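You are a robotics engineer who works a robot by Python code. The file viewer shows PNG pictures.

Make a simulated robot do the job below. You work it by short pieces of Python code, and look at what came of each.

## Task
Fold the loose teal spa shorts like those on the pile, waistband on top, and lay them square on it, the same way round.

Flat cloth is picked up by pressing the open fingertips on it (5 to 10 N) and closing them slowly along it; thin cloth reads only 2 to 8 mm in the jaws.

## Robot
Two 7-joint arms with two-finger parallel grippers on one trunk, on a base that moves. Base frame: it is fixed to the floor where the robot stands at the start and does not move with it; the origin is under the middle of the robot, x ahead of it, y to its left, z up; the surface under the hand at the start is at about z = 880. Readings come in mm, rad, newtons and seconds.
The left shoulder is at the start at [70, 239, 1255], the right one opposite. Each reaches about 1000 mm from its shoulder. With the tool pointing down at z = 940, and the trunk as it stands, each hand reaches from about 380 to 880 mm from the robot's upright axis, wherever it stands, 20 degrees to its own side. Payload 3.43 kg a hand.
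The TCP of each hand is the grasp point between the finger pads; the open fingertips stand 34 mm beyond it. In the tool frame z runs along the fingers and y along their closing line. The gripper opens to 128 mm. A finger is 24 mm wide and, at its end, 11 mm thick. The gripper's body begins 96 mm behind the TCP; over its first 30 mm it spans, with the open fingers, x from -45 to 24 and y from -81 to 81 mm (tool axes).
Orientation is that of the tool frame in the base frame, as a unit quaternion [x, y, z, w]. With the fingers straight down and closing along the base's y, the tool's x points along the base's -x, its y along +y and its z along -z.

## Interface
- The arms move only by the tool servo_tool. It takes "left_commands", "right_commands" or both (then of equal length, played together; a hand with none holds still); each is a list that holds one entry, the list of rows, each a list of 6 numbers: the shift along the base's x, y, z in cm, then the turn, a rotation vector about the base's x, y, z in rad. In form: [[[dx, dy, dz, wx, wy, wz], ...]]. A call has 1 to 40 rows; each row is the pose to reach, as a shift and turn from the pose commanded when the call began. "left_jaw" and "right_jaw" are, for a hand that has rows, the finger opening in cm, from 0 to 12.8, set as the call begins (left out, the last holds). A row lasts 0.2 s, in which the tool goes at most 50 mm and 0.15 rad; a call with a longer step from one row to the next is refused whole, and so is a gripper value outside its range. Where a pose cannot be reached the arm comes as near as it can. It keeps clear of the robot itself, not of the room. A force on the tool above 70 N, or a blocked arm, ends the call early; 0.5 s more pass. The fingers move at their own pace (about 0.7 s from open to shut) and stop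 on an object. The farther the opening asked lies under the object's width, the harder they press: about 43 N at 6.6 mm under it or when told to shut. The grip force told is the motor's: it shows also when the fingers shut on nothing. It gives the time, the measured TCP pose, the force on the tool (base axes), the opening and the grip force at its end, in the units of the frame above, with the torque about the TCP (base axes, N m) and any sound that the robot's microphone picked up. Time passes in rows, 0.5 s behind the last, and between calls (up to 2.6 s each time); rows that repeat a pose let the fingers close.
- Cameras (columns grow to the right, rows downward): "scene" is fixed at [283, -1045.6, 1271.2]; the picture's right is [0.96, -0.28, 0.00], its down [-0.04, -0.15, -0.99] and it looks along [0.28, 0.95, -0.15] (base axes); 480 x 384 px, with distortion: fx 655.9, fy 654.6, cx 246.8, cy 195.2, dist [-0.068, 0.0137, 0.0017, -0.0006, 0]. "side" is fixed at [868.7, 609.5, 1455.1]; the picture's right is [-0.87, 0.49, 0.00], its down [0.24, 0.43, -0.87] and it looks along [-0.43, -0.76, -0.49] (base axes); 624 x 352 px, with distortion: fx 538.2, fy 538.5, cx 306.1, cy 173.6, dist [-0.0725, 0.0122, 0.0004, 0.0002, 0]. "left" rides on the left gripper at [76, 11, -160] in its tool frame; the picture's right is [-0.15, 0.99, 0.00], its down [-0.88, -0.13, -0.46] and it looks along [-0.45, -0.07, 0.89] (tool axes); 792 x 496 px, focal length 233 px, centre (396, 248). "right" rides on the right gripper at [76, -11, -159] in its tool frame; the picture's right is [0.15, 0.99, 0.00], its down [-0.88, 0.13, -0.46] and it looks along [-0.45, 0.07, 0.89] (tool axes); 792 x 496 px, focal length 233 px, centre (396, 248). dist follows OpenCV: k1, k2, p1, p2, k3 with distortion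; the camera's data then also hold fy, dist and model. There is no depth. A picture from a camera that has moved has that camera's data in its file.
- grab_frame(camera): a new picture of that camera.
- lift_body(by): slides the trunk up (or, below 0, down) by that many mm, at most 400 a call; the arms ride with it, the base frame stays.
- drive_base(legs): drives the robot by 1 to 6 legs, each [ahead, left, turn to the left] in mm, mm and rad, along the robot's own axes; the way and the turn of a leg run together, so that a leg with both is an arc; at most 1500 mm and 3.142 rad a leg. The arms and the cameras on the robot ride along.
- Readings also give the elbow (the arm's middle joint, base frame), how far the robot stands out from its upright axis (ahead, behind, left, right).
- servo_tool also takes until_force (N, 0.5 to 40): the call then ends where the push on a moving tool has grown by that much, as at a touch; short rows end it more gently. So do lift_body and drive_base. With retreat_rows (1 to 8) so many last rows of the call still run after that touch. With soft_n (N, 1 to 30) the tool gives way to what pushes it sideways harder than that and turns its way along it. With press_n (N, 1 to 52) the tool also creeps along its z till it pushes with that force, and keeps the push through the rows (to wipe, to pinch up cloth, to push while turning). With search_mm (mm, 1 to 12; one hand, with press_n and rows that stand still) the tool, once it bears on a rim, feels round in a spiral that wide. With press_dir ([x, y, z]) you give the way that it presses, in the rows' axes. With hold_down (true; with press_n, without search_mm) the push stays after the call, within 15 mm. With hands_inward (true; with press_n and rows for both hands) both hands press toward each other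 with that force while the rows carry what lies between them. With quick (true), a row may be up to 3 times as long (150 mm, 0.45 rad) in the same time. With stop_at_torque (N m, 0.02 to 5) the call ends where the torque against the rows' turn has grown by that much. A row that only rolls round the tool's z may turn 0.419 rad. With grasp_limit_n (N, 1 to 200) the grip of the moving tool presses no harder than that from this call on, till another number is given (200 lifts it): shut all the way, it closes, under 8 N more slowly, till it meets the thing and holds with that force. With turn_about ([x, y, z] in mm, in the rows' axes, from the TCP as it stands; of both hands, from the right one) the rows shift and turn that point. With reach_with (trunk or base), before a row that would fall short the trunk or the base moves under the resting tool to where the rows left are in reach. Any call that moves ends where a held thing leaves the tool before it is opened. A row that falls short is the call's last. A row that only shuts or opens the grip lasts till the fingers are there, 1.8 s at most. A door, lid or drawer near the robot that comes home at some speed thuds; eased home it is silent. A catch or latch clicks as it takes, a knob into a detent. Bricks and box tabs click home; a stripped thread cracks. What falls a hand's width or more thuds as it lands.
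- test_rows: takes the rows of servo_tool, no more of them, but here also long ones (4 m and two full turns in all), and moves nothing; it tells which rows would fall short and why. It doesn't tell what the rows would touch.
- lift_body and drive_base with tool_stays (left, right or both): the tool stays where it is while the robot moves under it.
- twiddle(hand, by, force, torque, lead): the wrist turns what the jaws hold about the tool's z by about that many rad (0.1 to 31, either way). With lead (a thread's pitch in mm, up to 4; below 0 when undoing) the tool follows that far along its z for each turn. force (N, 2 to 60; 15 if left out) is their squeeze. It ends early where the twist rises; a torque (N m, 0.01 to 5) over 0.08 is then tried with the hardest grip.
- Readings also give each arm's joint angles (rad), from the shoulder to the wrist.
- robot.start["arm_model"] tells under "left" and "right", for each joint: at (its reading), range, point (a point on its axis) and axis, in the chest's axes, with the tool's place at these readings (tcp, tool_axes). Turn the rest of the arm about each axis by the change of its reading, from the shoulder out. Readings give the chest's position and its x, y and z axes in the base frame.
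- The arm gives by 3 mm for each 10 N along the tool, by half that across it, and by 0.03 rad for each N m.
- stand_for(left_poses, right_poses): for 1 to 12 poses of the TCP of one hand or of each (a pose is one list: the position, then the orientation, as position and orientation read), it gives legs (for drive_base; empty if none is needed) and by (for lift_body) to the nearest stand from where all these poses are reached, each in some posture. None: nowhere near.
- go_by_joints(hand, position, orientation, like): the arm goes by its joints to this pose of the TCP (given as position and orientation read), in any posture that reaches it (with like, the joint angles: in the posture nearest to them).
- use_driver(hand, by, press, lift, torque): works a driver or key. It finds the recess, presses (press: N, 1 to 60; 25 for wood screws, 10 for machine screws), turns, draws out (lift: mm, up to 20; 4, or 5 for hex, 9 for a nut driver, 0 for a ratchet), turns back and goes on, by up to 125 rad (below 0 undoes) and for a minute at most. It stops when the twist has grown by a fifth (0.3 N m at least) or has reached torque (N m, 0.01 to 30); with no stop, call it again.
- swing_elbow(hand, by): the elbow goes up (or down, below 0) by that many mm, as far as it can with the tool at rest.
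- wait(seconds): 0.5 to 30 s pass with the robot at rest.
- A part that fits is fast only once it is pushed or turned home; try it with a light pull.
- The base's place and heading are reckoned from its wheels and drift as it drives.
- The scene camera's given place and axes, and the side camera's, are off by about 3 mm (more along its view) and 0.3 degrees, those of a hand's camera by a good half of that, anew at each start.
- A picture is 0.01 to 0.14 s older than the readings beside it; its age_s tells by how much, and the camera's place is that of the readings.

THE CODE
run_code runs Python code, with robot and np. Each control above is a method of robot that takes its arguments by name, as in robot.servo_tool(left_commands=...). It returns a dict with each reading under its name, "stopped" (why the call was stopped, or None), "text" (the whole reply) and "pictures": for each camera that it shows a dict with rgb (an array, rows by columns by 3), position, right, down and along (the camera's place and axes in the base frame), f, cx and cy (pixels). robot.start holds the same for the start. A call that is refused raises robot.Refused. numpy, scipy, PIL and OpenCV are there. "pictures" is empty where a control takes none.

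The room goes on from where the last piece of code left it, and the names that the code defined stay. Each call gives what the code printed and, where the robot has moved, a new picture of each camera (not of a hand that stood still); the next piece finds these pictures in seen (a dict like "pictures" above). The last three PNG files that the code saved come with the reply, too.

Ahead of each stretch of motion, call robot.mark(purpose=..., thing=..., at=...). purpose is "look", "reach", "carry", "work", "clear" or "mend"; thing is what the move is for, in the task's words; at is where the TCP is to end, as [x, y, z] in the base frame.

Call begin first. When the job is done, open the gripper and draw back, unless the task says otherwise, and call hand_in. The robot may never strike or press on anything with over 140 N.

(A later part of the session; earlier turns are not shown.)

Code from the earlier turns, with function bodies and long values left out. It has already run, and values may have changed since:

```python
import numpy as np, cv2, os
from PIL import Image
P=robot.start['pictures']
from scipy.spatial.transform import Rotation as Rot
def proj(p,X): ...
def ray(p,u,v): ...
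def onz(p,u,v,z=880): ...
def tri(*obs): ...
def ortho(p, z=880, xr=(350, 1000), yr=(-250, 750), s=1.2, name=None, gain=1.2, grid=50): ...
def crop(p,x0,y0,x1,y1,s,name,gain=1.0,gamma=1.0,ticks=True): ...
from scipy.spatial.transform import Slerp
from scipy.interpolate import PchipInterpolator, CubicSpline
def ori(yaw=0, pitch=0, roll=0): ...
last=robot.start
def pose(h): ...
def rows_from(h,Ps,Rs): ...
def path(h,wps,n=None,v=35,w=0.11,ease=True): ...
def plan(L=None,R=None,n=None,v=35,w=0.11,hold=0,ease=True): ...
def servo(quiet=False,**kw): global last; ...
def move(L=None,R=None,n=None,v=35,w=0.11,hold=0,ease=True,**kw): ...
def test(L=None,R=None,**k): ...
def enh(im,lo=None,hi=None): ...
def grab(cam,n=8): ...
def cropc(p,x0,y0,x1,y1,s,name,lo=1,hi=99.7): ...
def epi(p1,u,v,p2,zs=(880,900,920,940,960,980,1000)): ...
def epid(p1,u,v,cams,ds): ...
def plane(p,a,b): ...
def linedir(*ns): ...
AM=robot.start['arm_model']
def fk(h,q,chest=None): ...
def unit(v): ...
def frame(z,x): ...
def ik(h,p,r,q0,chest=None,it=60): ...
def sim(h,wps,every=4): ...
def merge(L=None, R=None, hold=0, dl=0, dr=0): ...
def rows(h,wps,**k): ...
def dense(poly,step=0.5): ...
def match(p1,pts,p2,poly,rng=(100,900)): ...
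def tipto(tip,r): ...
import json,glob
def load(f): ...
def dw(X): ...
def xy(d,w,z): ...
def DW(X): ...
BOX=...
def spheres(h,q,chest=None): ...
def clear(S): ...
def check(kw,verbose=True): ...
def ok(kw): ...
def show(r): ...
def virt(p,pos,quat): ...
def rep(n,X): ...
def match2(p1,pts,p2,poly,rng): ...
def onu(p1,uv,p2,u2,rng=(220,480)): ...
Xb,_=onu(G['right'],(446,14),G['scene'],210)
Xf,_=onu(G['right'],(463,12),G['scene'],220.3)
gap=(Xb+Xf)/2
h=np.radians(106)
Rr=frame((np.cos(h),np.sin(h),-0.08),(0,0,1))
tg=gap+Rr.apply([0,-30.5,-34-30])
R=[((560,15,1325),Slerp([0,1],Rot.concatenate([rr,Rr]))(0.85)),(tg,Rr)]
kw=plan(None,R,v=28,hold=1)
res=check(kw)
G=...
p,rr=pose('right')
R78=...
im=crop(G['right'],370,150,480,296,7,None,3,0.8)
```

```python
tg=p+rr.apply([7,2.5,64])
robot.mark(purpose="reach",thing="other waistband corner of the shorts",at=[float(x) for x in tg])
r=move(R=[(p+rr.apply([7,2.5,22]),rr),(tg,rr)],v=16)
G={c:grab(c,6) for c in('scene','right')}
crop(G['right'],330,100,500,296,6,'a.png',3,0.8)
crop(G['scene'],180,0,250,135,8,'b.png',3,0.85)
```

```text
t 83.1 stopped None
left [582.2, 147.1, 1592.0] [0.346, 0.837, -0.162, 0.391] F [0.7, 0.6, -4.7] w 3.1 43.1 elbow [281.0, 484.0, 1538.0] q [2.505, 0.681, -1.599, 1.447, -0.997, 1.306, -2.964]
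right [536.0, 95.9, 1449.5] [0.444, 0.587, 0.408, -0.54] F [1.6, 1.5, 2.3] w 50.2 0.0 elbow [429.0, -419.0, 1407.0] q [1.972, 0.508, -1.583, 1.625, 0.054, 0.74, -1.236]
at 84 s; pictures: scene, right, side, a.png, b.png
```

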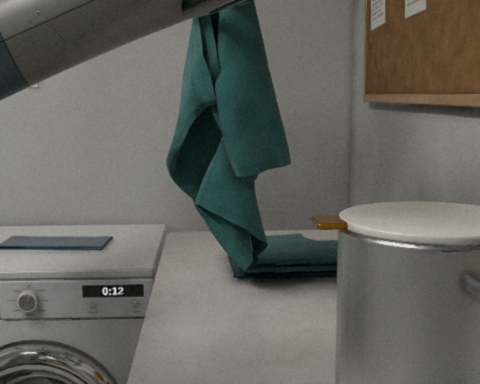

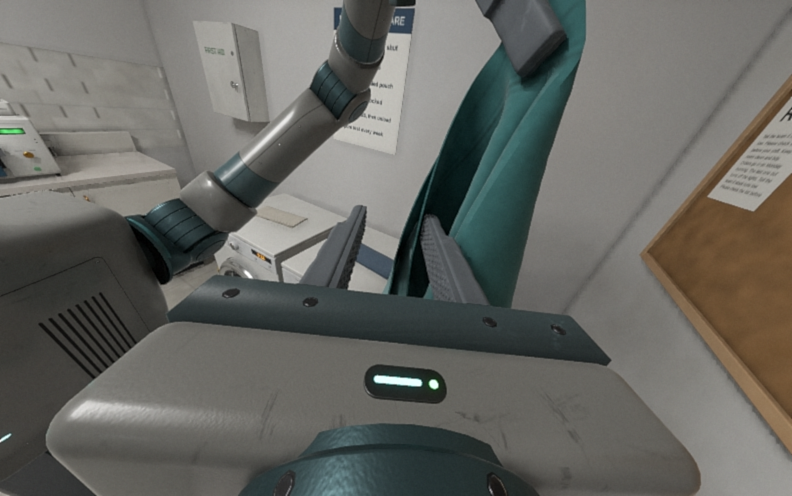

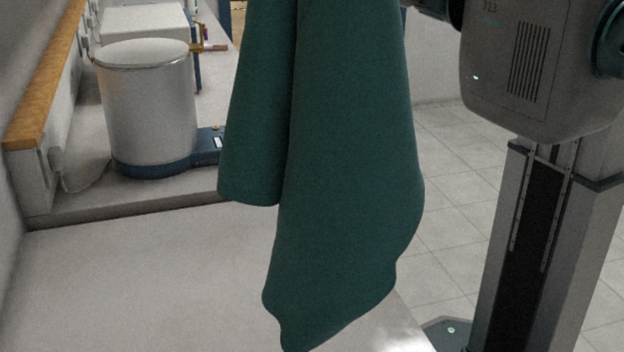

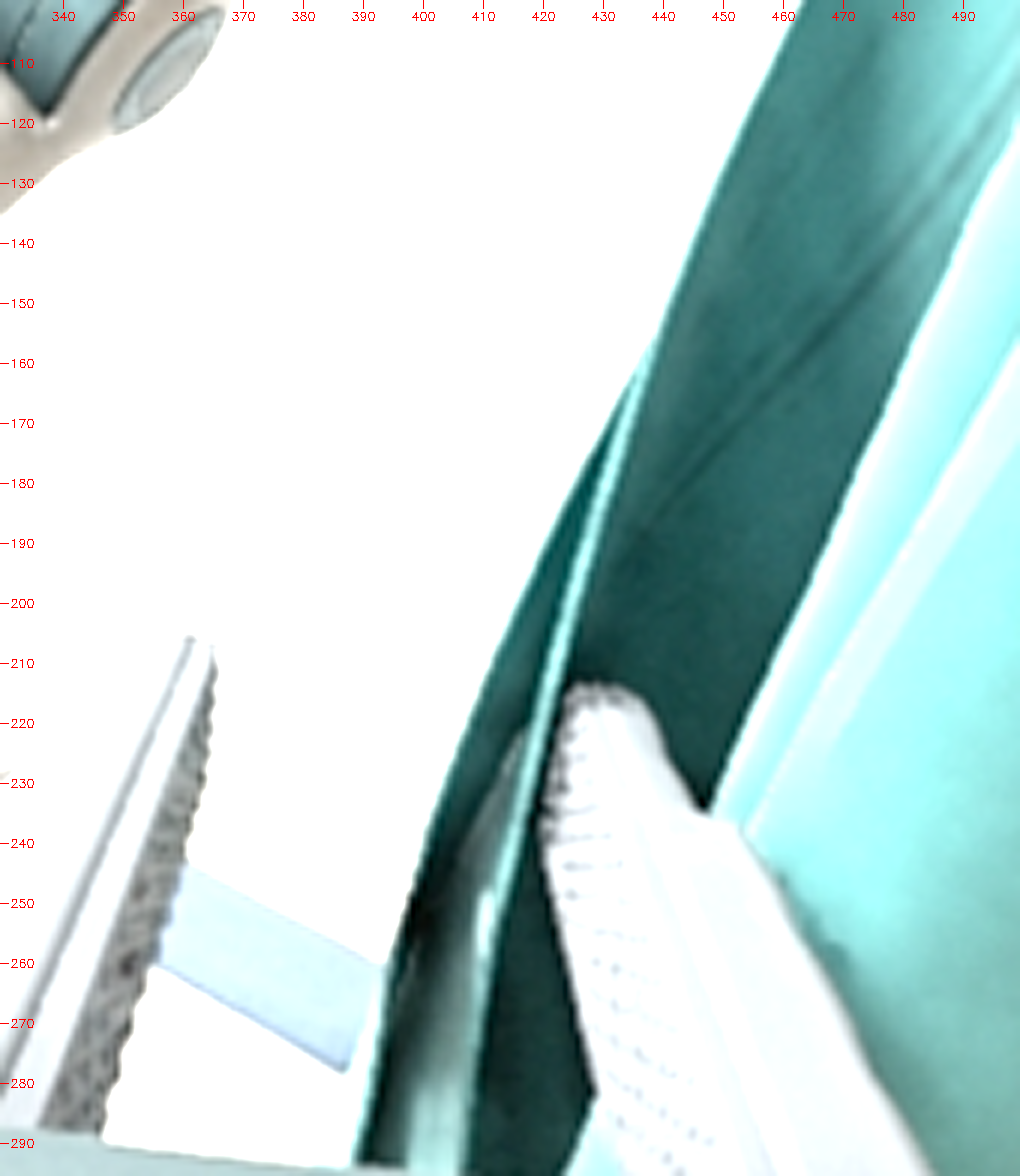

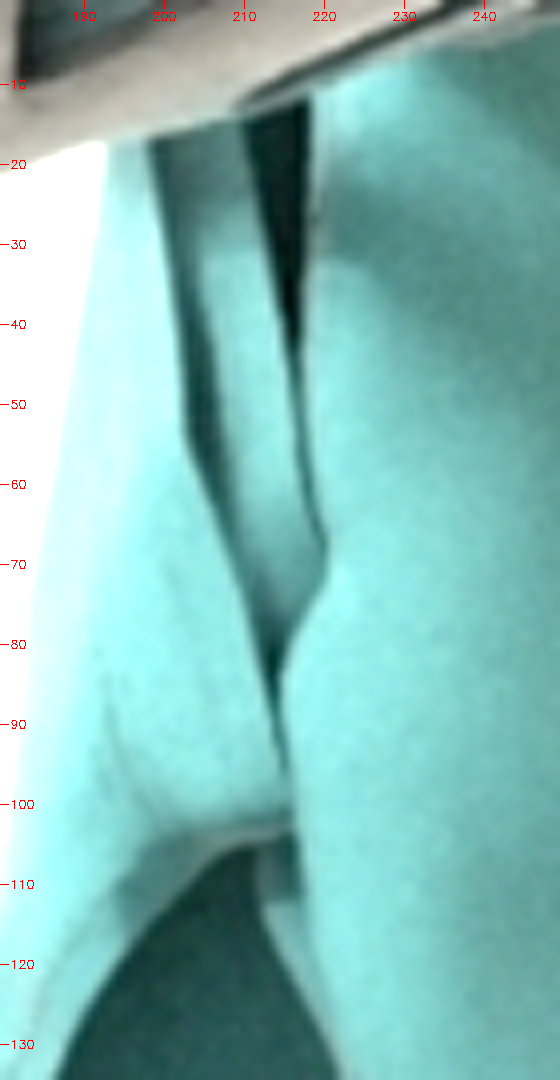

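```python
def hd(h,t): h=np.radians(h); return frame((np.cos(h),np.sin(h),t),(0,0,1))
R=[]
for edge,hh,tt in(((556,103,1405),109,-0.10),((562,89,1355),114,-0.14),((567,82,1312),119,-0.18),((566,80,1288),122,-0.2)):
    r_=hd(hh,tt); R.append((np.array(edge,float)+r_.apply([0,-25+1,30-34]),r_))
kw=plan(None,R,v=18,hold=1); res=check(kw)
if min(res[('right','cupboard')])>20:
    robot.mark(purpose="reach",thing="other waistband corner of the shorts",at=[float(x) for x in R[-1][0]])
    r=servo(**kw)
    G={c:grab(c,6) for c in('scene','right')}
    G={c:grab(c,6) for c in('scene','right')}
    crop(G['right'],330,100,500,296,6,'a.png',3,0.8)
    crop(G['scene'],170,0,270,160,7,'b.png',3,0.85)
```

```text
('right', 'cupboard') min 33 at row 5 end 52
rows 13 arm-arm 214 at 0 ik err {'left': 0, 'right': np.float64(0.0)} {'left': [2.5, 0.68, -1.6, 1.45, -1.0, 1.31, -2.96], 'right': [1.75, 0.46, -1.65, 1.47, -0.06, 1.14, -1.46]}
t 87.1 stopped None
left [582.4, 147.3, 1591.9] [0.346, 0.837, -0.162, 0.391] F [0.7, 0.6, -4.7] w 3.1 42.9 elbow [281.0, 484.0, 1538.0] q [2.505, 0.681, -1.599, 1.447, -0.998, 1.306, -2.962]
right [547.3, 64.1, 1288.5] [0.374, 0.675, 0.308, -0.556] F [0.3, 2.3, 2.2] w 50.2 0.1 elbow [461.0, -403.0, 1323.0] q [1.749, 0.468, -1.641, 1.492, -0.068, 1.122, -1.454]
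at 88 s; pictures: scene, right, side, a.png, b.png
```

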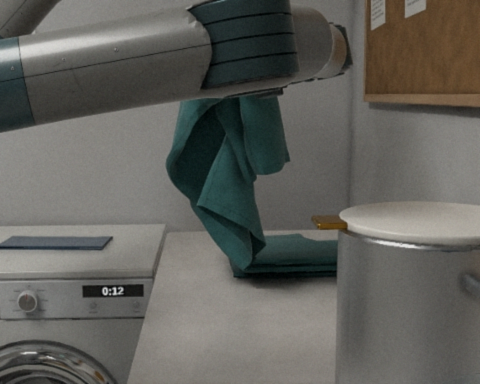

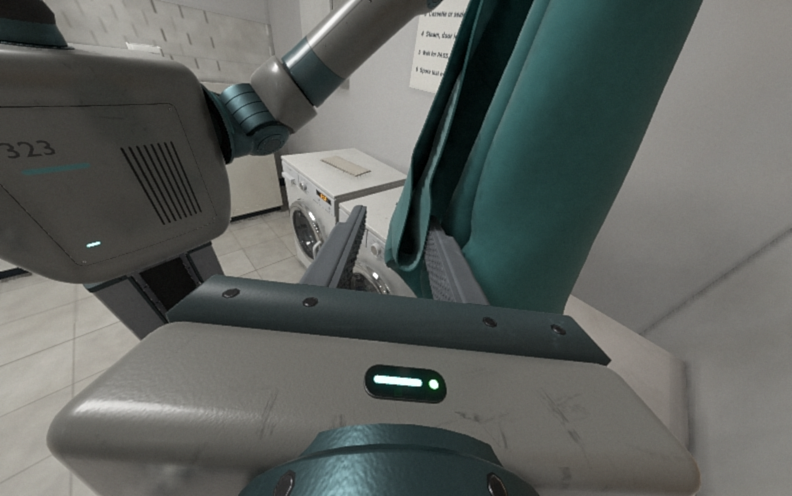

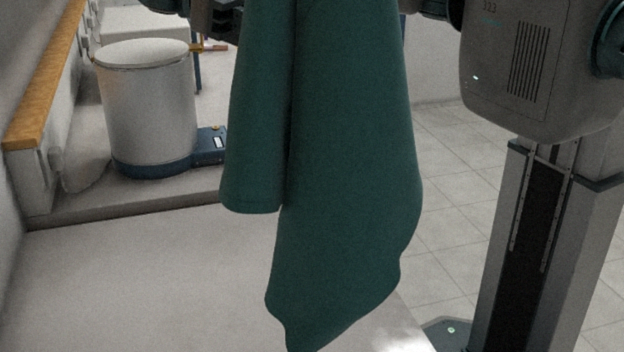

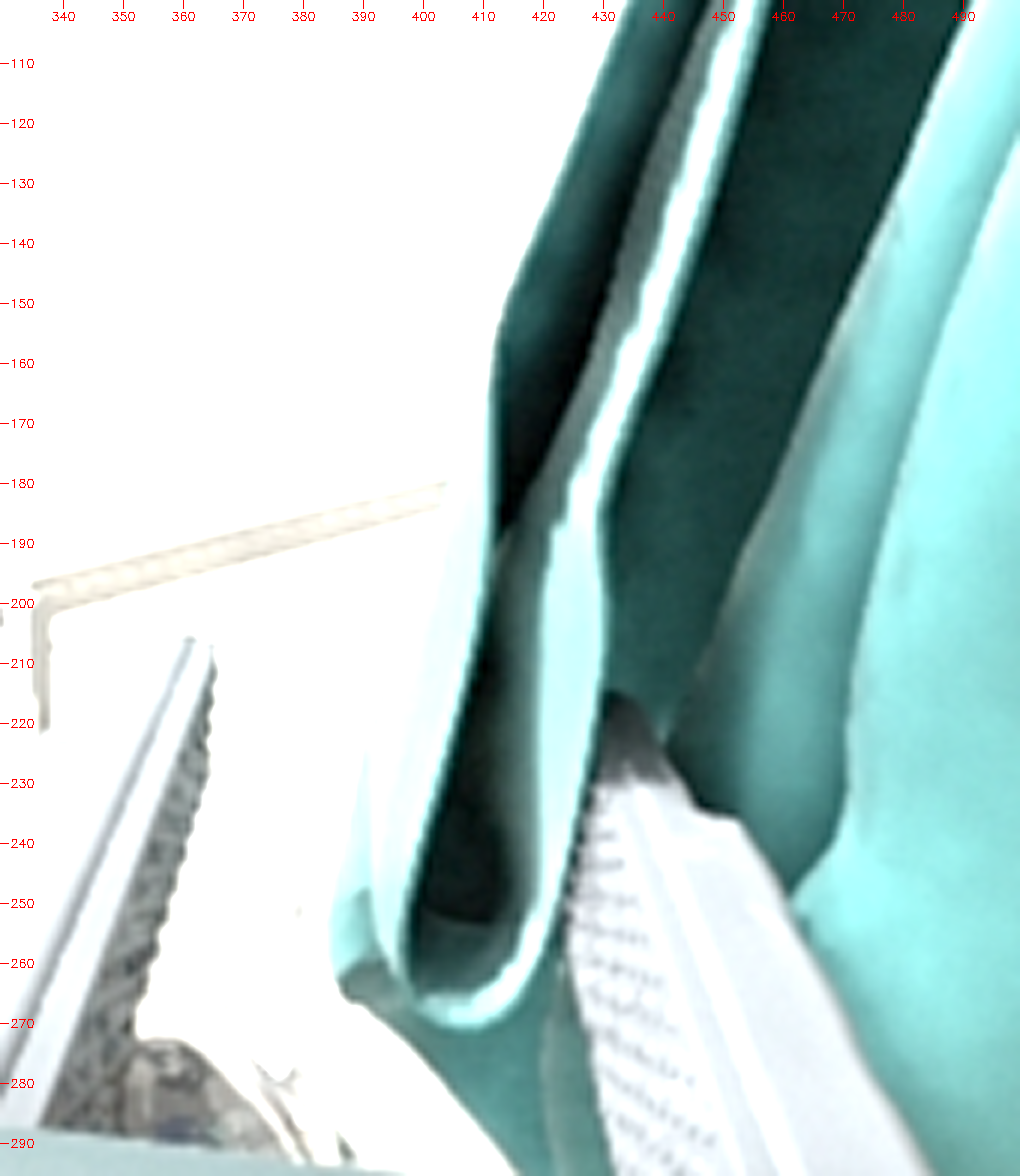

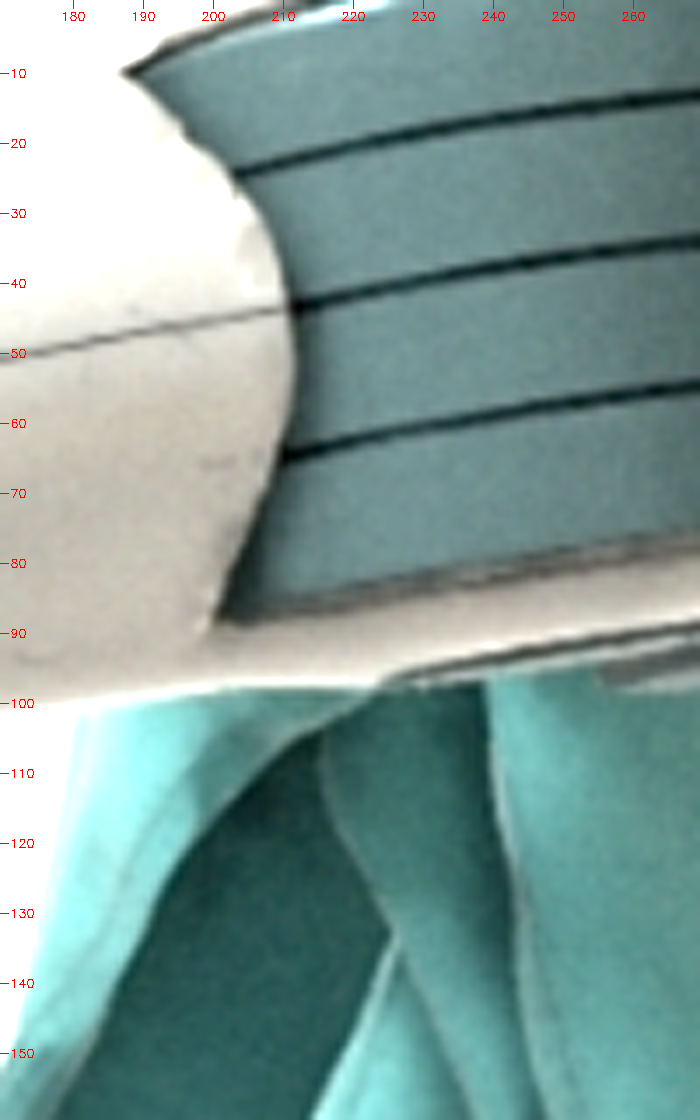

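```python
p,rr=pose('right')
for us in((222,98),(226,96),(230,94)):
    X,e=tri((G['right'],406,269),(G['scene'],*us)); print(X,e,rr.inv().apply(X-p).round(1))
o,d=ray(G['right'],406,269)
for s in(170,180,190,200,210): X=o+s*d; print(s,rr.inv().apply(X-p).round(1),proj(G['scene'],X).round(1))
for uv in((425,213),(420,238)):
    o,d=ray(G['right'],*uv); oo=rr.inv().apply(o-p); dd=rr.inv().apply(d); print((oo+dd*(34-oo[2])/dd[2]).round(1))
```

```text
[ 562.1   64.1 1266.4] [2.8, 2.8] [-23.2  12.5  -3.5]
[ 566.    58.  1270.9] [4.7, 4.7] [-20.2  12.6 -11.4]
[ 569.9   52.  1275.4] [6.6, 6.6] [-17.1  12.7 -19.3]
170 [-12.8   9.  -15.9] [223.5  89.8]
180 [-18.1  10.2  -7.4] [220.9  93.7]
190 [-23.3  11.4   1. ] [218.4  97.6]
200 [-28.5  12.6   9.4] [215.9 101.5]
210 [-33.7  13.8  17.9] [213.4 105.4]
[15.2 22.9 34. ]
[-8.9 23.2 34. ]
at 88 s; pictures: none, as the robot has not moved
```

```python
tg=p+rr.apply([-10,3,-3])
robot.mark(purpose="reach",thing="other waistband corner of the shorts",at=[float(x) for x in tg])
rw=rows('right',[(tg,rr)],n=2)
r=servo(right_commands=[rw+[rw[-1]]*2],right_jaw=0)
```

```text
t 89.3 stopped None
left [582.1, 146.8, 1591.7] [0.346, 0.837, -0.162, 0.391] F [0.4, 0.0, -6.4] w 3.1 42.9 elbow [281.0, 483.0, 1538.0] q [2.505, 0.681, -1.599, 1.445, -0.997, 1.306, -2.962]
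right [552.4, 61.4, 1280.0] [0.374, 0.674, 0.308, -0.557] F [1.5, 2.1, 2.5] w 3.1 42.8 elbow [462.0, -402.0, 1322.0] q [1.749, 0.464, -1.663, 1.477, -0.054, 1.134, -1.48]
at 90 s; pictures: scene, right, side
```

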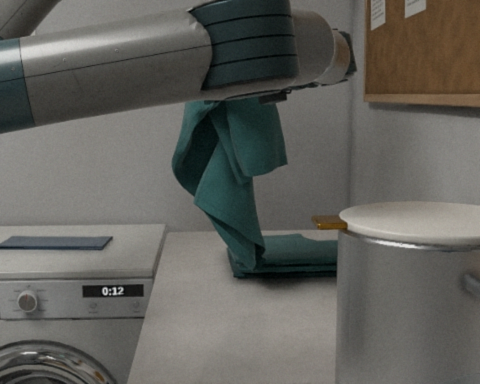

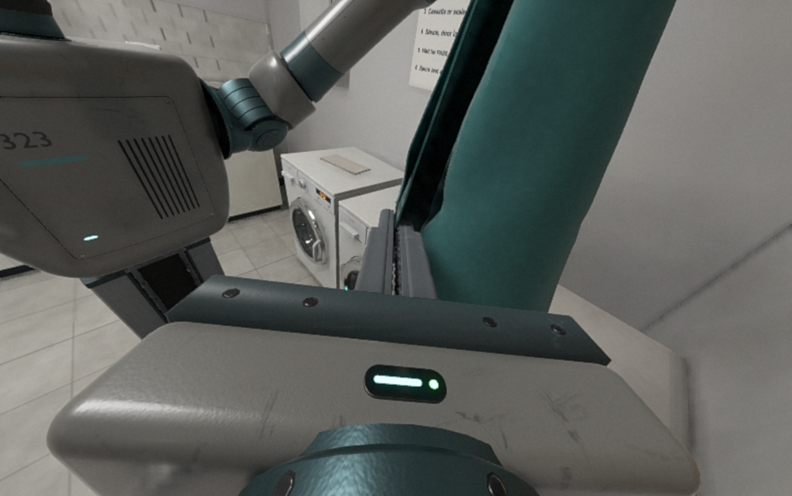

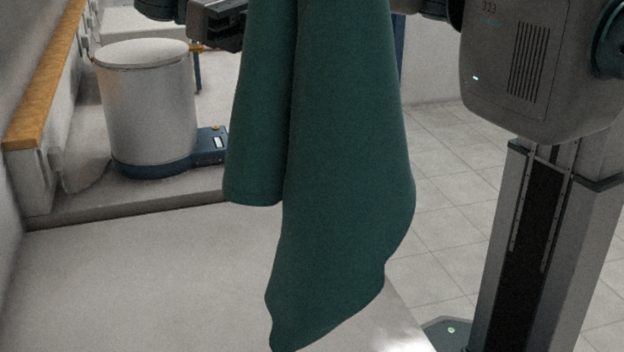

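```python
TH=np.radians(-11.3)
Rt=Rot.from_euler('z',TH)
def T(d,w,z): return Rt.apply([d,w,z])
def Tinv(X): return Rt.inv().apply(X)
def tf(z,x): return Rt*frame(z,x)      # tool frame given in table axes (d,w,z)
from scipy.optimize import least_squares
def solve(h,p,r,q0,wq=0.03):
    rg=np.array(AM[h]['range']); rg=rg+[0.05,-0.05]
    def f(q):
        pp,Rm,_,_=fk(h,q); return np.r_[(p-pp)/30,(r*Rot.from_matrix(Rm).inv()).as_rotvec()*10,wq*(q-q0)]
    s=least_squares(f,np.clip(q0,rg[:,0]+1e-3,rg[:,1]-1e-3),bounds=(rg[:,0],rg[:,1])); e=f(s.x)
    return s.x,np.linalg.norm(e[:3])*30,np.linalg.norm(e[3:6])/10
def evalseq(seq,base,q0,zc=1254):
    # base=(d,w,heading deg in base frame); seq: list of (name,{hand:(tip,rot)})
    global last
    keep=last; Rb=Rot.from_euler('z',base[2],degrees=True)
    last=dict(keep); last['chest position']=(T(base[0],base[1],zc)+Rb.apply([5,0,0])).tolist(); last['chest axes']=Rb.as_matrix().T.tolist()
    Q={h:np.array(q0[h],float) for h in q0}
    try:
        for name,ps in seq:
            SS={}; s=name+':'
            for h,(tip,r) in ps.items():
                Q[h],ep,er=solve(h,tipto(tip,r),r,Q[h]); SS[h]=spheres(h,Q[h]); c=clear(SS[h]); k=min(c,key=c.get)
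                s+=f"\n    {h} q{Q[h].round(1).tolist()} err {ep:.0f} {er:.2f} {k} {c[k]:.0f}"
            if len(SS)==2:
                a=np.array([x[0] for x in SS['left']]);b=np.array([x[0] for x in SS['right']])
                s+=' | arms %.0f'%(np.linalg.norm(a[:,None]-b[None],axis=2)-np.array([x[1] for x in SS['left']])[:,None]-np.array([x[1] for x in SS['right']])[None]).min()
            print(s)
    finally: last=keep
BOX['washer']=((-300,520,0),(380,900,900))
def holdY(w,z,tilt,dc=635,far='left',lean=24,leanR=0):
    t=np.radians(tilt); e2=np.array([0,-np.sin(t),-np.cos(t)]); out={}
    for h in('left','right'):
        sg=1 if h==far else -1; e1=np.array([-sg,0,0.]); a=np.radians(lean if h=='left' else leanR)
        out[h]=(T(dc+sg*165,w,z),tf(e2*np.cos(a)-e1*np.sin(a),e1*np.cos(a)+e2*np.sin(a)))
    return out
for far,q0 in(('left',{'left':[2.3,0.4,-1.6,1.2,-1.4,1.5,-2.5],'right':[2.3,0.8,-1.6,1.9,-1.4,1.5,1.0]}),('right',{'left':[2.3,0.8,-1.6,1.9,-1.4,1.5,0.8],'right':[2.3,0.4,-1.6,1.2,-1.4,1.5,-2.3]})):
  for base in((0,0,0),(60,160,-11.3)):
    print('=====',far,base)
    evalseq([('start',holdY(-110,1340,0,far=far)),('mid',holdY(110,1120,25,far=far)),('end',holdY(320,895,45,far=far))],base,q0)
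```

```text
===== left (0, 0, 0)
start:
    left q[2.1, -0.4, -1.6, 0.6, -1.5, 1.4, -2.4] err 47 0.12 cupboard 109
    right q[2.4, 0.7, -1.7, 1.9, -0.8, 1.8, 1.4] err 0 0.00 cupboard 159 | arms 2
mid:
    left q[1.7, 0.3, -1.5, 1.2, -1.5, 1.1, -2.3] err 0 0.00 board 178
    right q[2.1, -0.0, -1.9, 1.6, -1.0, 1.7, 1.7] err 0 0.00 cupboard 187 | arms 20
end:
    left q[1.0, 0.5, -0.8, 1.0, -1.6, 1.1, -3.0] err 15 0.06 pile 3
    right q[1.4, -0.4, -1.7, 1.1, -1.7, 2.0, 1.6] err 98 0.27 table 81 | arms 21
===== left (60, 160, -11.3)
start:
    left q[2.1, -0.4, -1.6, 0.6, -1.5, 1.5, -2.1] err 51 0.13 cupboard 125
    right q[2.4, 0.9, -1.7, 1.9, -0.8, 1.9, 1.2] err 0 0.00 cupboard 165 | arms 21
mid:
    left q[1.7, 0.4, -1.6, 1.5, -1.7, 1.1, -1.8] err 0 0.00 board 178
    right q[2.2, 0.1, -1.9, 2.0, -1.0, 1.6, 1.7] err 0 0.00 cupboard 180 | arms 50
end:
    left q[1.2, 0.8, -1.4, 1.5, -1.4, 0.6, -2.5] err 0 0.00 pile -6
    right q[1.4, -0.4, -1.8, 1.4, -1.5, 2.0, 1.8] err 56 0.17 table 66 | arms 52
===== right (0, 0, 0)
start:
    left q[2.3, -0.4, -1.9, 0.8, -0.3, 2.0, 1.0] err 5 0.01 cupboard 118
    right q[2.1, 0.1, -2.4, 0.2, -0.8, 2.0, -2.9] err 8 0.02 cupboard 69 | arms -87
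mid:
    left q[2.0, 0.4, -2.0, 1.7, -0.6, 1.3, 0.7] err 0 0.00 pile 305
    right q[1.8, -0.3, -2.3, 0.2, -1.1, 1.8, -2.6] err 36 0.09 board 146 | arms -4
end:
    left q[1.5, 0.8, -2.0, 1.4, -0.6, 1.4, -0.1] err 0 0.00 pile 22
    right q[1.4, -0.4, -1.6, 0.5, -2.2, 1.7, -2.2] err 164 0.43 pile 79 | arms 70
===== right (60, 160, -11.3)
start:
    left q[2.2, -0.4, -1.6, 0.8, -0.5, 1.9, 1.4] err 22 0.05 cupboard 144
    right q[2.1, 0.2, -1.9, 0.5, -1.1, 2.0, -2.9] err 0 0.00 cupboard 68 | arms -82
mid:
    left q[1.8, 0.4, -1.6, 1.9, -0.9, 1.2, 1.3] err 0 0.00 lwall 263
    right q[1.9, -0.2, -2.1, 0.7, -1.3, 1.8, -2.4] err 0 0.00 board 97 | arms 22
end:
    left q[1.3, 1.0, -1.7, 1.9, -0.9, 1.1, 0.4] err 0 0.00 pile 22
    right q[1.3, -0.4, -1.6, 0.7, -2.2, 1.9, -2.2] err 110 0.28 pile 40 | arms 40
at 90 s; pictures: none, as the robot has not moved
```

```python
def armgap(SS):
    a=np.array([x[0] for x in SS['left']]);b=np.array([x[0] for x in SS['right']])
    D=np.linalg.norm(a[:,None]-b[None],axis=2)-np.array([x[1] for x in SS['left']])[:,None]-np.array([x[1] for x in SS['right']])[None]
    arm=np.array([x[2]=='arm' for x in SS['left']]); m=arm[:,None]|arm[None]
    return D[m].min(),D[~m].min()
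def evalseq(seq,base,q0,zc=1254):
    global last
    keep=last; Rb=Rot.from_euler('z',base[2],degrees=True)
    Q={h:np.array(q0[h],float) for h in q0}
    try:
        for item in seq:
            name,ps=item[:2]; z=item[2] if len(item)>2 else zc
            last=dict(keep); last['chest position']=(T(base[0],base[1],z)+Rb.apply([5,0,0])).tolist(); last['chest axes']=Rb.as_matrix().T.tolist()
            SS={}; s=name+':'
            for h,(tip,r) in ps.items():
                Q[h],ep,er=solve(h,tipto(tip,r),r,Q[h]); SS[h]=spheres(h,Q[h]); c=clear(SS[h]); k=min(c,key=c.get)
                s+=f" {h[0]} q{Q[h].round(1).tolist()} e{ep:.0f}/{er:.2f} {k}{c[k]:.0f} |"
            if len(SS)==2: s+=' arms %.0f hands %.0f'%armgap(SS)
            print(s)
    finally: last=keep
q0={'left':[2.0,0.6,-1.6,1.4,-1.4,1.5,-2.3],'right':[2.0,0.8,-1.6,1.9,-1.4,1.5,1.0]}
for base in((70,130,-11.3),(70,200,-11.3),(70,200,-25),(70,220,-35)):
    print('== lay',base)
    evalseq([('start',holdY(-115,1340,35,lean=15),1330),('mid',holdY(110,1120,25,lean=15),1300),('end',holdY(320,890,10,lean=15),1254)],base,q0)
def holdP(w,z,tilt,far,d0=612,d1=800,lf=12,ln=-5):
    t=np.radians(tilt); out={}
    for h in('left','right'):
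        a=np.radians(lf if h==far else ln); zt=np.array([np.sin(a),np.cos(a)*np.sin(t),-np.cos(a)*np.cos(t)])
        out[h]=(T(d1 if h==far else d0,w,z),tf(zt,(-1,0,0)))
    return out
q0={'left':[2.0,0.6,-1.6,1.4,-1.4,1.5,-2.3],'right':[2.0,0.8,-1.6,1.9,-1.4,1.5,-2.0]}
for far in('left','right'):
  for base in((70,200,-11.3),(70,230,10),(70,230,-25)):
    print('== place',far,base)
    evalseq([('pinch',holdP(70,882,0,far,680,860,8,0)),('over',holdP(640,1200,35,far)),('end',holdP(380,940,45,far))],base,q0)
```

```text
== lay (70, 130, -11.3)
start: l q[1.9, -0.1, -1.5, 0.9, -1.3, 1.2, -2.0] e0/0.00 board156 | r q[2.4, 0.5, -1.8, 2.1, -0.9, 2.0, 1.5] e0/0.00 cupboard170 | arms 96 hands 65
mid: l q[1.7, 0.4, -1.6, 1.5, -1.5, 1.1, -2.0] e0/0.00 board156 | r q[2.1, 0.0, -1.9, 2.0, -1.1, 1.6, 1.8] e0/0.00 cupboard169 | arms 98 hands 65
end: l q[1.5, 0.6, -1.8, 1.5, -1.7, 1.0, -2.2] e0/0.00 pile61 | r q[1.7, -0.4, -2.0, 1.6, -1.4, 1.3, 1.9] e0/0.00 table110 | arms 67 hands 65
== lay (70, 200, -11.3)
start: l q[1.9, -0.3, -1.5, 0.6, -1.3, 1.2, -2.1] e0/0.00 board156 | r q[2.5, 0.7, -2.0, 2.2, -1.0, 2.0, 1.3] e0/0.00 cupboard200 | arms 87 hands 65
mid: l q[1.7, 0.2, -1.7, 1.4, -1.5, 1.0, -1.9] e0/0.00 board156 | r q[2.1, 0.2, -1.9, 2.2, -1.1, 1.5, 1.8] e0/0.00 cupboard180 | arms 100 hands 65
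end: l q[1.6, 0.5, -1.9, 1.5, -1.7, 1.0, -2.0] e0/0.00 pile61 | r q[1.8, -0.2, -2.0, 1.8, -1.4, 1.2, 1.9] e0/0.00 table110 | arms 92 hands 65
== lay (70, 200, -25)
start: l q[1.9, 0.1, -1.5, 1.1, -1.4, 1.1, -1.8] e0/0.00 board156 | r q[2.3, 0.4, -1.8, 2.0, -1.1, 2.0, 1.2] e0/0.00 cupboard222 | arms 104 hands 65
mid: l q[1.7, 0.6, -1.7, 1.6, -1.6, 1.1, -1.8] e0/0.00 board156 | r q[2.0, -0.0, -1.8, 2.0, -1.2, 1.6, 1.6] e0/0.00 cupboard199 | arms 107 hands 65
end: l q[1.6, 0.9, -1.9, 1.7, -1.8, 1.0, -1.9] e0/0.00 pile61 | r q[1.4, -0.4, -1.7, 1.6, -1.7, 1.6, 1.8] e0/0.00 table110 | arms 79 hands 65
== lay (70, 220, -35)
start: l q[1.9, 0.3, -1.5, 1.2, -1.5, 1.2, -1.7] e0/0.00 board156 | r q[2.3, 0.3, -1.7, 1.9, -1.2, 2.0, 1.1] e0/0.00 cupboard245 | arms 107 hands 65
mid: l q[1.8, 0.8, -1.7, 1.8, -1.6, 1.1, -1.7] e0/0.00 board156 | r q[2.0, -0.1, -1.8, 1.9, -1.2, 1.6, 1.5] e0/0.00 cupboard228 | arms 107 hands 65
end: l q[1.6, 1.1, -1.9, 1.9, -1.9, 1.0, -1.8] e0/0.00 pile61 | r q[1.2, -0.4, -1.6, 1.7, -1.9, 1.8, 1.6] e27/0.07 table111 | arms 96 hands 72
== place left (70, 200, -11.3)
pinch: l q[1.4, -0.4, -1.6, 0.3, -1.8, 1.3, -2.5] e11/0.03 board108 | r q[1.5, 0.5, -1.8, 1.7, -1.6, 1.3, -1.9] e0/0.00 urn11 | arms -36 hands -16
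over: l q[1.9, 0.7, -1.8, 1.4, -1.9, 1.9, -2.6] e0/0.00 lwall126 | r q[1.9, -0.4, -1.6, 1.0, -1.0, 1.0, -1.9] e22/0.05 lwall268 | arms -32 hands -11
end: l q[1.5, 0.1, -1.9, 1.2, -2.1, 1.9, -2.1] e0/0.00 table91 | r q[1.5, 0.3, -1.8, 1.7, -1.3, 0.6, -2.0] e0/0.00 urn55 | arms -24 hands -28
== place left (70, 230, 10)
pinch: l q[1.4, -0.4, -1.6, 0.9, -1.9, 1.1, -2.2] e119/0.28 table107 | r q[1.6, 1.1, -1.9, 2.0, -1.7, 1.3, -1.8] e0/0.00 urn18 | arms 14 hands -18
over: l q[1.9, 0.1, -1.7, 0.9, -1.9, 1.7, -2.8] e0/0.00 board148 | r q[1.8, 0.1, -1.5, 1.4, -1.3, 1.1, -1.5] e0/0.00 lwall241 | arms -68 hands -28
end: l q[1.3, -0.4, -1.6, 0.9, -2.5, 1.8, -2.5] e26/0.07 table97 | r q[1.3, 0.9, -1.6, 2.1, -1.7, 0.7, -1.7] e0/0.00 urn28 | arms -43 hands -53
== place left (70, 230, -25)
pinch: l q[1.5, 0.0, -1.8, 0.7, -1.6, 1.3, -2.2] e0/0.00 wall95 | r q[1.5, 0.2, -1.8, 1.5, -1.6, 1.3, -2.1] e0/0.00 urn25 | arms -6 hands -5
over: l q[2.1, 1.0, -2.0, 1.6, -1.8, 1.9, -2.5] e0/0.00 lwall91 | r q[1.9, -0.4, -1.6, 1.2, -1.0, 0.9, -1.9] e78/0.16 urn296 | arms 26 hands 19
end: l q[1.6, 0.4, -2.0, 1.5, -1.9, 1.9, -1.9] e0/0.00 table91 | r q[1.5, 0.0, -1.8, 1.5, -1.1, 0.7, -2.2] e0/0.00 urn68 | arms -16 hands -28
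== place right (70, 200, -11.3)
pinch: l q[1.5, -0.1, -1.8, 1.2, -1.5, 1.3, -1.8] e0/0.00 table113 | r q[1.5, 0.3, -1.8, 1.0, -1.6, 1.2, -2.4] e0/0.00 urn56 | arms -24 hands -5
over: l q[2.3, 0.8, -2.1, 1.8, -1.4, 2.0, -2.3] e0/0.00 lwall87 | r q[1.8, -0.4, -1.6, 0.7, -1.3, 0.9, -2.0] e58/0.12 board185 | arms -28 hands -41
end: l q[1.7, 0.1, -2.1, 1.7, -1.4, 1.8, -1.7] e0/0.00 table91 | r q[1.4, 0.2, -1.7, 1.3, -1.4, 0.6, -2.1] e0/0.00 urn87 | arms -28 hands -28
== place right (70, 230, 10)
pinch: l q[1.3, -0.4, -1.6, 1.2, -1.8, 1.4, -2.0] e61/0.16 table108 | r q[1.6, 0.9, -1.9, 1.5, -1.7, 1.2, -2.2] e0/0.00 urn39 | arms 81 hands 39
over: l q[2.0, 0.3, -1.9, 1.5, -1.5, 2.0, -2.4] e0/0.00 lwall114 | r q[1.8, 0.1, -1.5, 0.9, -1.4, 1.1, -1.8] e0/0.00 board148 | arms -20 hands -28
end: l q[1.6, -0.3, -2.0, 1.2, -1.6, 1.9, -2.0] e0/0.00 table91 | r q[1.4, 0.8, -1.6, 1.7, -1.7, 0.6, -1.8] e0/0.00 urn57 | arms -19 hands -28
== place right (70, 230, -25)
pinch: l q[1.5, 0.2, -1.8, 1.4, -1.6, 1.3, -1.7] e0/0.00 table113 | r q[1.5, -0.1, -1.8, 0.6, -1.5, 1.3, -2.7] e0/0.00 wall95 | arms -59 hands -5
over: l q[2.6, 1.0, -2.5, 2.0, -1.4, 2.0, -2.2] e0/0.00 lwall65 | r q[1.8, -0.4, -1.6, 1.0, -1.3, 0.8, -1.9] e118/0.22 board216 | arms 18 hands 5
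end: l q[1.9, 0.3, -2.4, 1.8, -1.3, 1.6, -1.5] e0/0.00 table91 | r q[1.4, -0.1, -1.6, 1.0, -1.3, 0.7, -2.4] e0/0.00 table91 | arms -41 hands -28
at 90 s; pictures: none, as the robot has not moved
```

```python
L0=P['left']; L13=load('pics/099_left.json'); L41=load('pics/287_left.json')
for nm,a,b,c in(('b1',(288,96),(398,76),None),('b2',(222,48),(357,35),None),('b3',(347,85),(460,66),None)):
    X,e=tri((L0,*a),(L13,*b)); print(nm,X,e,Tinv(X).round())
X,e=tri((L0,513,134),(P['scene'],154,277));print('washer top front corner',X,e,Tinv(X).round())
X,e=tri((L0,437,96),(L13,564,64));print('door handle',X,e,Tinv(X).round())
X,e=tri((L0,440,131),(L13,578,104));print('washer foot',X,e,Tinv(X).round())
a=crop(L0,190,0,560,150,3,None,1.5);b=crop(L13,330,0,700,150,3,None,1.5);c=crop(L41,400,70,585,290,3,None,1.5)
Image.fromarray(np.vstack([a,b])).save('a.png');Image.fromarray(c).save('b.png')
for uv in((470,84),(530,82),(547,100),(500,193),(460,186),(450,150)): print(uv,[Tinv(onz(L41,*uv,z)).round().tolist() for z in(150,300)])
```

```text
b1 [304.6 -39.9 377.9] [1.6, 1.6] [307.  21. 378.]
b2 [ 108.6 -273.7  244.9] [2.0, 2.0] [ 160. -247.  245.]
b3 [301.8 154.2 297.7] [9.8, 9.8] [266. 210. 298.]
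washer top front corner [502.5 528.9 822.6] [3.4, 3.4] [389. 617. 823.]
door handle [388.6 446.9 465.7] [1.8, 1.8] [293. 514. 466.]
washer foot [490.7 514.7  78.4] [5.5, 5.5] [380. 601.  78.]
(470, 84) [[258.0, -219.0, 150.0], [289.0, -187.0, 300.0]]
(530, 82) [[-44.0, -325.0, 150.0], [17.0, -282.0, 300.0]]
(547, 100) [[-179.0, -283.0, 150.0], [-104.0, -244.0, 300.0]]
(500, 193) [[-188.0, 253.0, 150.0], [-112.0, 239.0, 300.0]]
(460, 186) [[79.0, 292.0, 150.0], [129.0, 273.0, 300.0]]
(450, 150) [[227.0, 115.0, 150.0], [262.0, 114.0, 300.0]]
at 90 s; pictures: a.png, b.png
```

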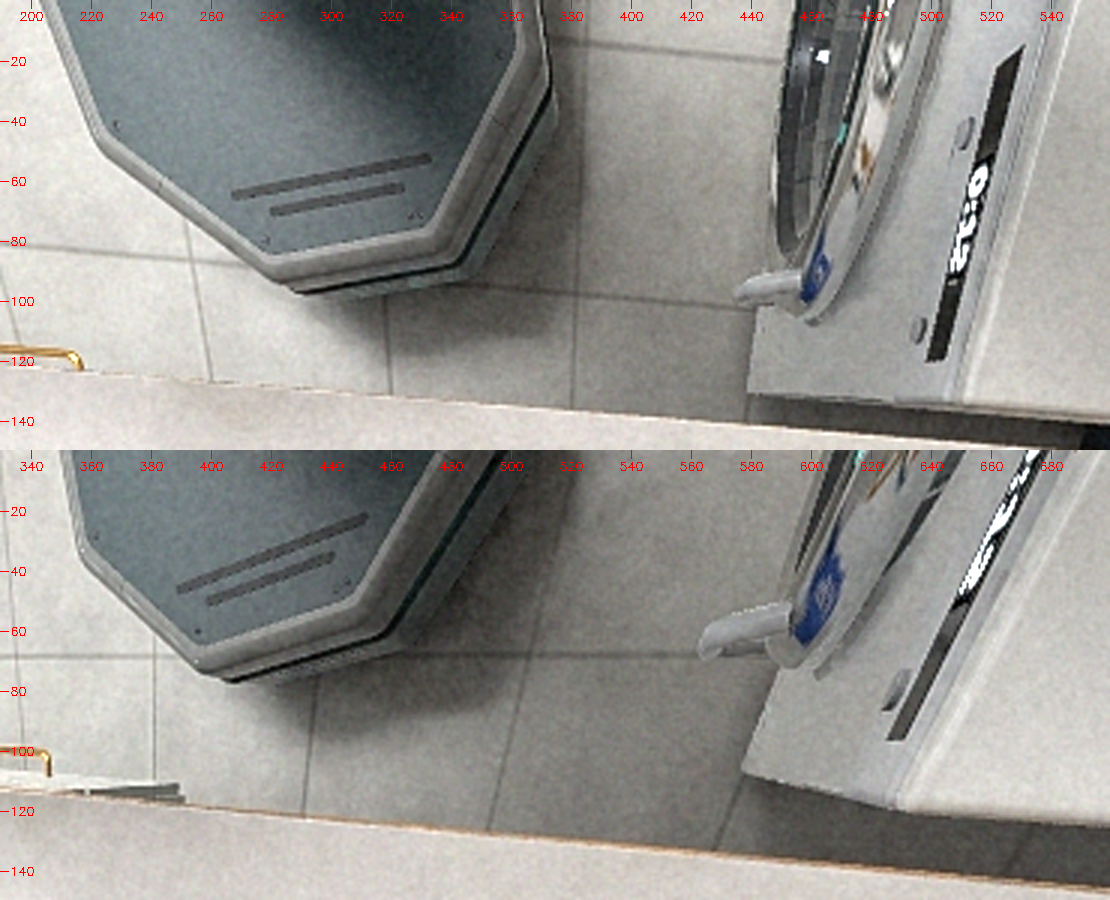

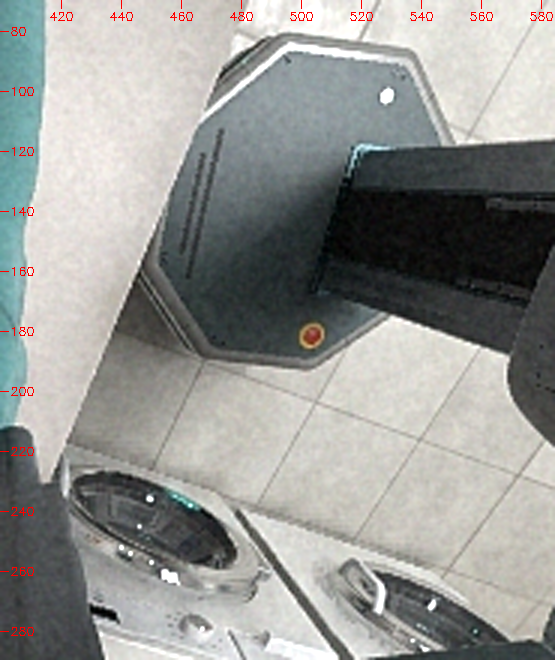

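```python
BOX['washer']=((-300,600,0),(390,1200,835))
def tip(h): p,r=pose(h); return p+34*r.apply([0,0,1])
def TP(t,r): return (tipto(t,r),r)
def rr_(alpha,phi):
    a=np.radians(alpha);f=np.radians(phi); fw=np.array([np.cos(a),0,-np.sin(a)]); u=np.array([np.sin(a),0,np.cos(a)])
    return frame(fw*np.cos(f)+np.array([0,1,0])*np.sin(f),u)
def lf_(tilt,lean):
    t=np.radians(tilt); e2=np.array([0,-np.sin(t),-np.cos(t)]); e1=np.array([-1.,0,0]); a=np.radians(lean)
    return frame(e2*np.cos(a)-e1*np.sin(a),e1*np.cos(a)+e2*np.sin(a))
print(tip('left'),tip('right'))
Lf=lf_(20,20); sl=Slerp([0,1],Rot.concatenate([pose('left')[1],Lf]))
KL=[TP((650,50,1590),sl(0.33)),TP((712,-45,1515),sl(0.66)),TP((745,-120,1410),Lf)]
KR=[TP((490,10,1340),rr_(33,78)),TP((445,-65,1385),rr_(63,35)),TP((425,-120,1410),rr_(90,-5))]
def keyrows(h,K,n):
    p0,r0=pose(h); t=np.arange(len(K)+1); s=np.arange(1,n+1)/n; s=(0.6*s+0.4*(3*s*s-2*s**3))*len(K)
    Ps=PchipInterpolator(t,np.array([p0]+[k[0] for k in K]))(s); Rs=Slerp(t,Rot.concatenate([r0]+[k[1] for k in K]))(np.clip(s,0,len(K)))
    return rows_from(h,Ps,Rs),Ps,Rs
def pair(KL,KR,n,hold=0,off=20):
    a,Pl,Rl_=keyrows('left',KL,n); b,Pr,Rr_=keyrows('right',KR,n)
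    print('grip distance',np.linalg.norm(Pl+Rl_.apply([0,0,off])-Pr-Rr_.apply([0,0,off]),axis=1).round())
    for x in(a,b):
        x_=np.array([[0]*6]+x); print('max step',np.linalg.norm(np.diff(x_[:,:3],axis=0),axis=1).max().round(2),max((Rot.from_rotvec(x_[i+1,3:])*Rot.from_rotvec(x_[i,3:]).inv()).magnitude() for i in range(len(x))).round(3))
    return merge(a,b,hold=hold)
kw=pair(KL,KR,28,hold=2); good=ok(kw)
```

```text
[ 600.55350757  128.36928588 1569.88769074] [ 534.69161634   89.70268247 1273.56794644]
grip distance [313. 314. 315. 315. 314. 313. 311. 310. 309. 308. 307. 305. 303. 301.
 299. 299. 299. 298. 299. 299. 301. 302. 304. 306. 309. 311. 313. 315.]
Traceback (most recent call last):
  File "code50", line 25, in <module>
    kw=pair(KL,KR,28,hold=2); good=ok(kw)
  File "code50", line 23, in pair
    x_=np.array([[0]*6]+x); print('max step',np.linalg.norm(np.diff(x_[:,:3],axis=0),axis=1).max().round(2),max((Rot.from_rotvec(x_[i+1,3:])*Rot.from_rotvec(x_[i,3:]).inv()).magnitude() for i in range(len(x))).round(3))
                                                                                                            ^^^^^^^^^^^^^^^^^^^^^^^^^^^^^^^^^^^^^^^^^^^^^^^^^^^^^^^^^^^^^^^^^^^^^^^^^^^^^^^^^^^^^^^^^^^^^^^^^^^^^^^^^^^
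AttributeError: 'float' object has no attribute 'round'
at 90 s; pictures: none, as the robot has not moved
```

```python
def pair(KL,KR,n,hold=0,off=20):
    a,Pl,Rl_=keyrows('left',KL,n); b,Pr,Rr_=keyrows('right',KR,n)
    print('grip distance',np.linalg.norm(Pl+Rl_.apply([0,0,off])-Pr-Rr_.apply([0,0,off]),axis=1).round()[::2])
    for x in(a,b):
        x_=np.array([[0]*6]+x); print('max step',round(np.linalg.norm(np.diff(x_[:,:3],axis=0),axis=1).max(),2),round(max((Rot.from_rotvec(x_[i+1,3:])*Rot.from_rotvec(x_[i,3:]).inv()).magnitude() for i in range(len(x))),3),'total turn',round(np.linalg.norm(x_[-1,3:]),2))
    return merge(a,b,hold=hold)
kw=pair(KL,KR,28,hold=2); good=ok(kw)
```

```text
grip distance [313. 315. 314. 311. 309. 307. 303. 299. 299. 299. 301. 304. 309. 313.]
max step 1.98 0.039 total turn 0.92
max step 1.52 0.12 total turn 2.43
('right', 'cupboard') min 49 at row 1 end 259
rows 30 arm-arm 56 at 27 ik err {'left': np.float64(0.0), 'right': np.float64(14.7)} {'left': [2.23, -0.14, -1.82, 0.55, -0.92, 1.46, -2.35], 'right': [2.9, 0.29, -2.29, 1.65, -0.43, 1.62, 0.83]}
every row is in reach
at 93 s; pictures: scene, side
```

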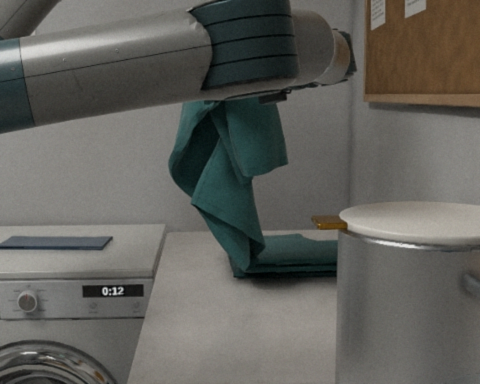

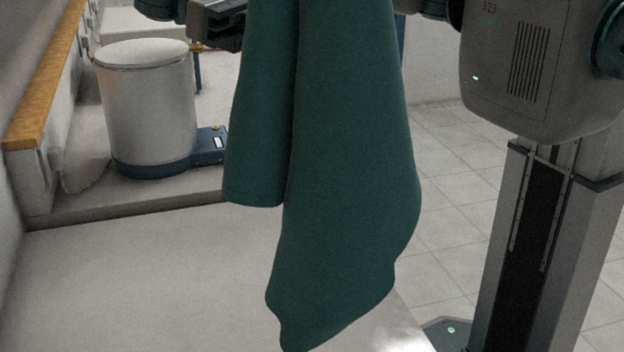

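```python
robot.mark(purpose="work",thing="loose teal spa shorts",at=[float(x) for x in KL[-1][0]])
r=servo(**kw)
```

```text
t 99.9 stopped None
left [733.1, -109.1, 1440.4] [-0.028, 0.97, -0.171, 0.171] F [-0.1, -0.3, -1.9] w 3.1 43.1 elbow [406.0, 160.0, 1511.0] q [2.241, -0.112, -1.806, 0.606, -0.934, 1.452, -2.323]
right [425.3, -117.2, 1443.7] [0.999, 0.001, -0.001, 0.043] F [0.8, 0.2, -1.0] w 3.1 43.3 elbow [262.0, -387.0, 1610.0] q [2.672, 0.422, -1.895, 1.658, -0.621, 1.778, 1.122]
at 100 s; pictures: scene, right, left, side
```

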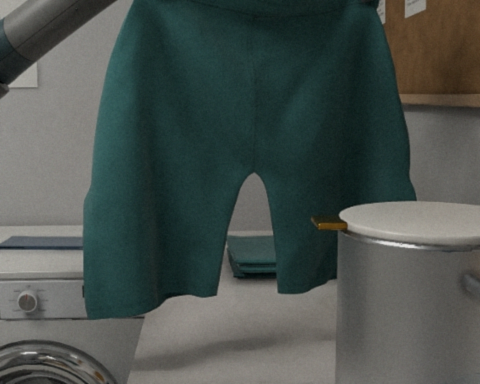

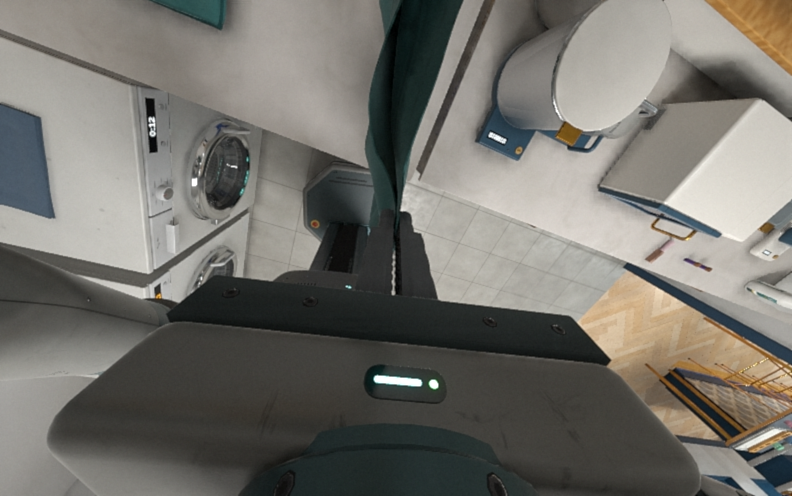

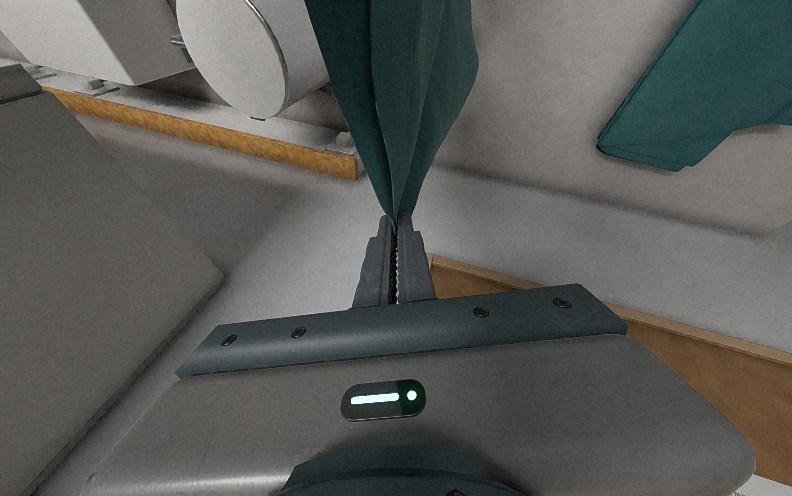

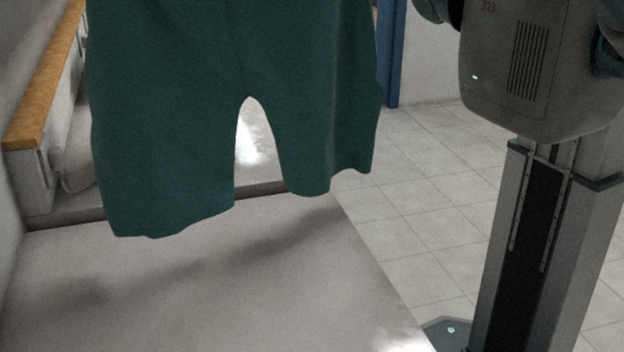

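```python
G={c:grab(c,6) for c in('scene','side')}
G={c:grab(c,6) for c in('scene','side')}
def ony(p,u,v,y):
    o,d=ray(p,u,v); return o+d*(y-o[1])/d[1]
def front(p,y,name,xr=(250,930),zr=(900,1470),s=1.6,gain=2.2):
    xs=np.arange(xr[0],xr[1],1/s); zs=np.arange(zr[1],zr[0],-1/s); X,Z=np.meshgrid(xs,zs)
    uv=proj(p,np.stack([X,np.full_like(X,y),Z],-1)).astype(np.float32)
    im=np.clip(cv2.remap(p['rgb'].astype(np.float32),uv[...,0],uv[...,1],cv2.INTER_CUBIC)*gain,0,255).astype(np.uint8)
    for x in range(xr[0],xr[1],50): c=int((x-xr[0])*s); cv2.line(im,(c,0),(c,im.shape[0]),(200,200,0),1); cv2.putText(im,str(x),(c+2,12),0,0.4,(255,0,0),1)
    for z in range(zr[0],zr[1],50): r_=int((zr[1]-z)*s); cv2.line(im,(0,r_),(im.shape[1],r_),(200,200,0),1); cv2.putText(im,str(z),(2,r_-2),0,0.4,(255,0,0),1)
    Image.fromarray(im).save(name)
front(G['scene'],-120,'a.png');front(G['side'],-120,'b.png')
print('crotch',tri((G['scene'],254,172),(G['side'],250,96)),'near inner',tri((G['scene'],217,295),(G['side'],287,191)),'far inner',tri((G['scene'],278,293),(G['side'],234,206)),'near outer',tri((G['scene'],87,317),(G['side'],371,172)))
```

```text
crotch (array([ 565.9, -112.6, 1156.3]), [2.5, 2.5]) near inner (array([ 507.5, -110.1,  969.8]), [3.2, 3.2]) far inner (array([ 603.8, -117.1,  965.9]), [2.4, 2.4]) near outer (array([ 317.3, -118. ,  954.3]), [1.1, 1.1])
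at 103 s; pictures: a.png, b.png
```

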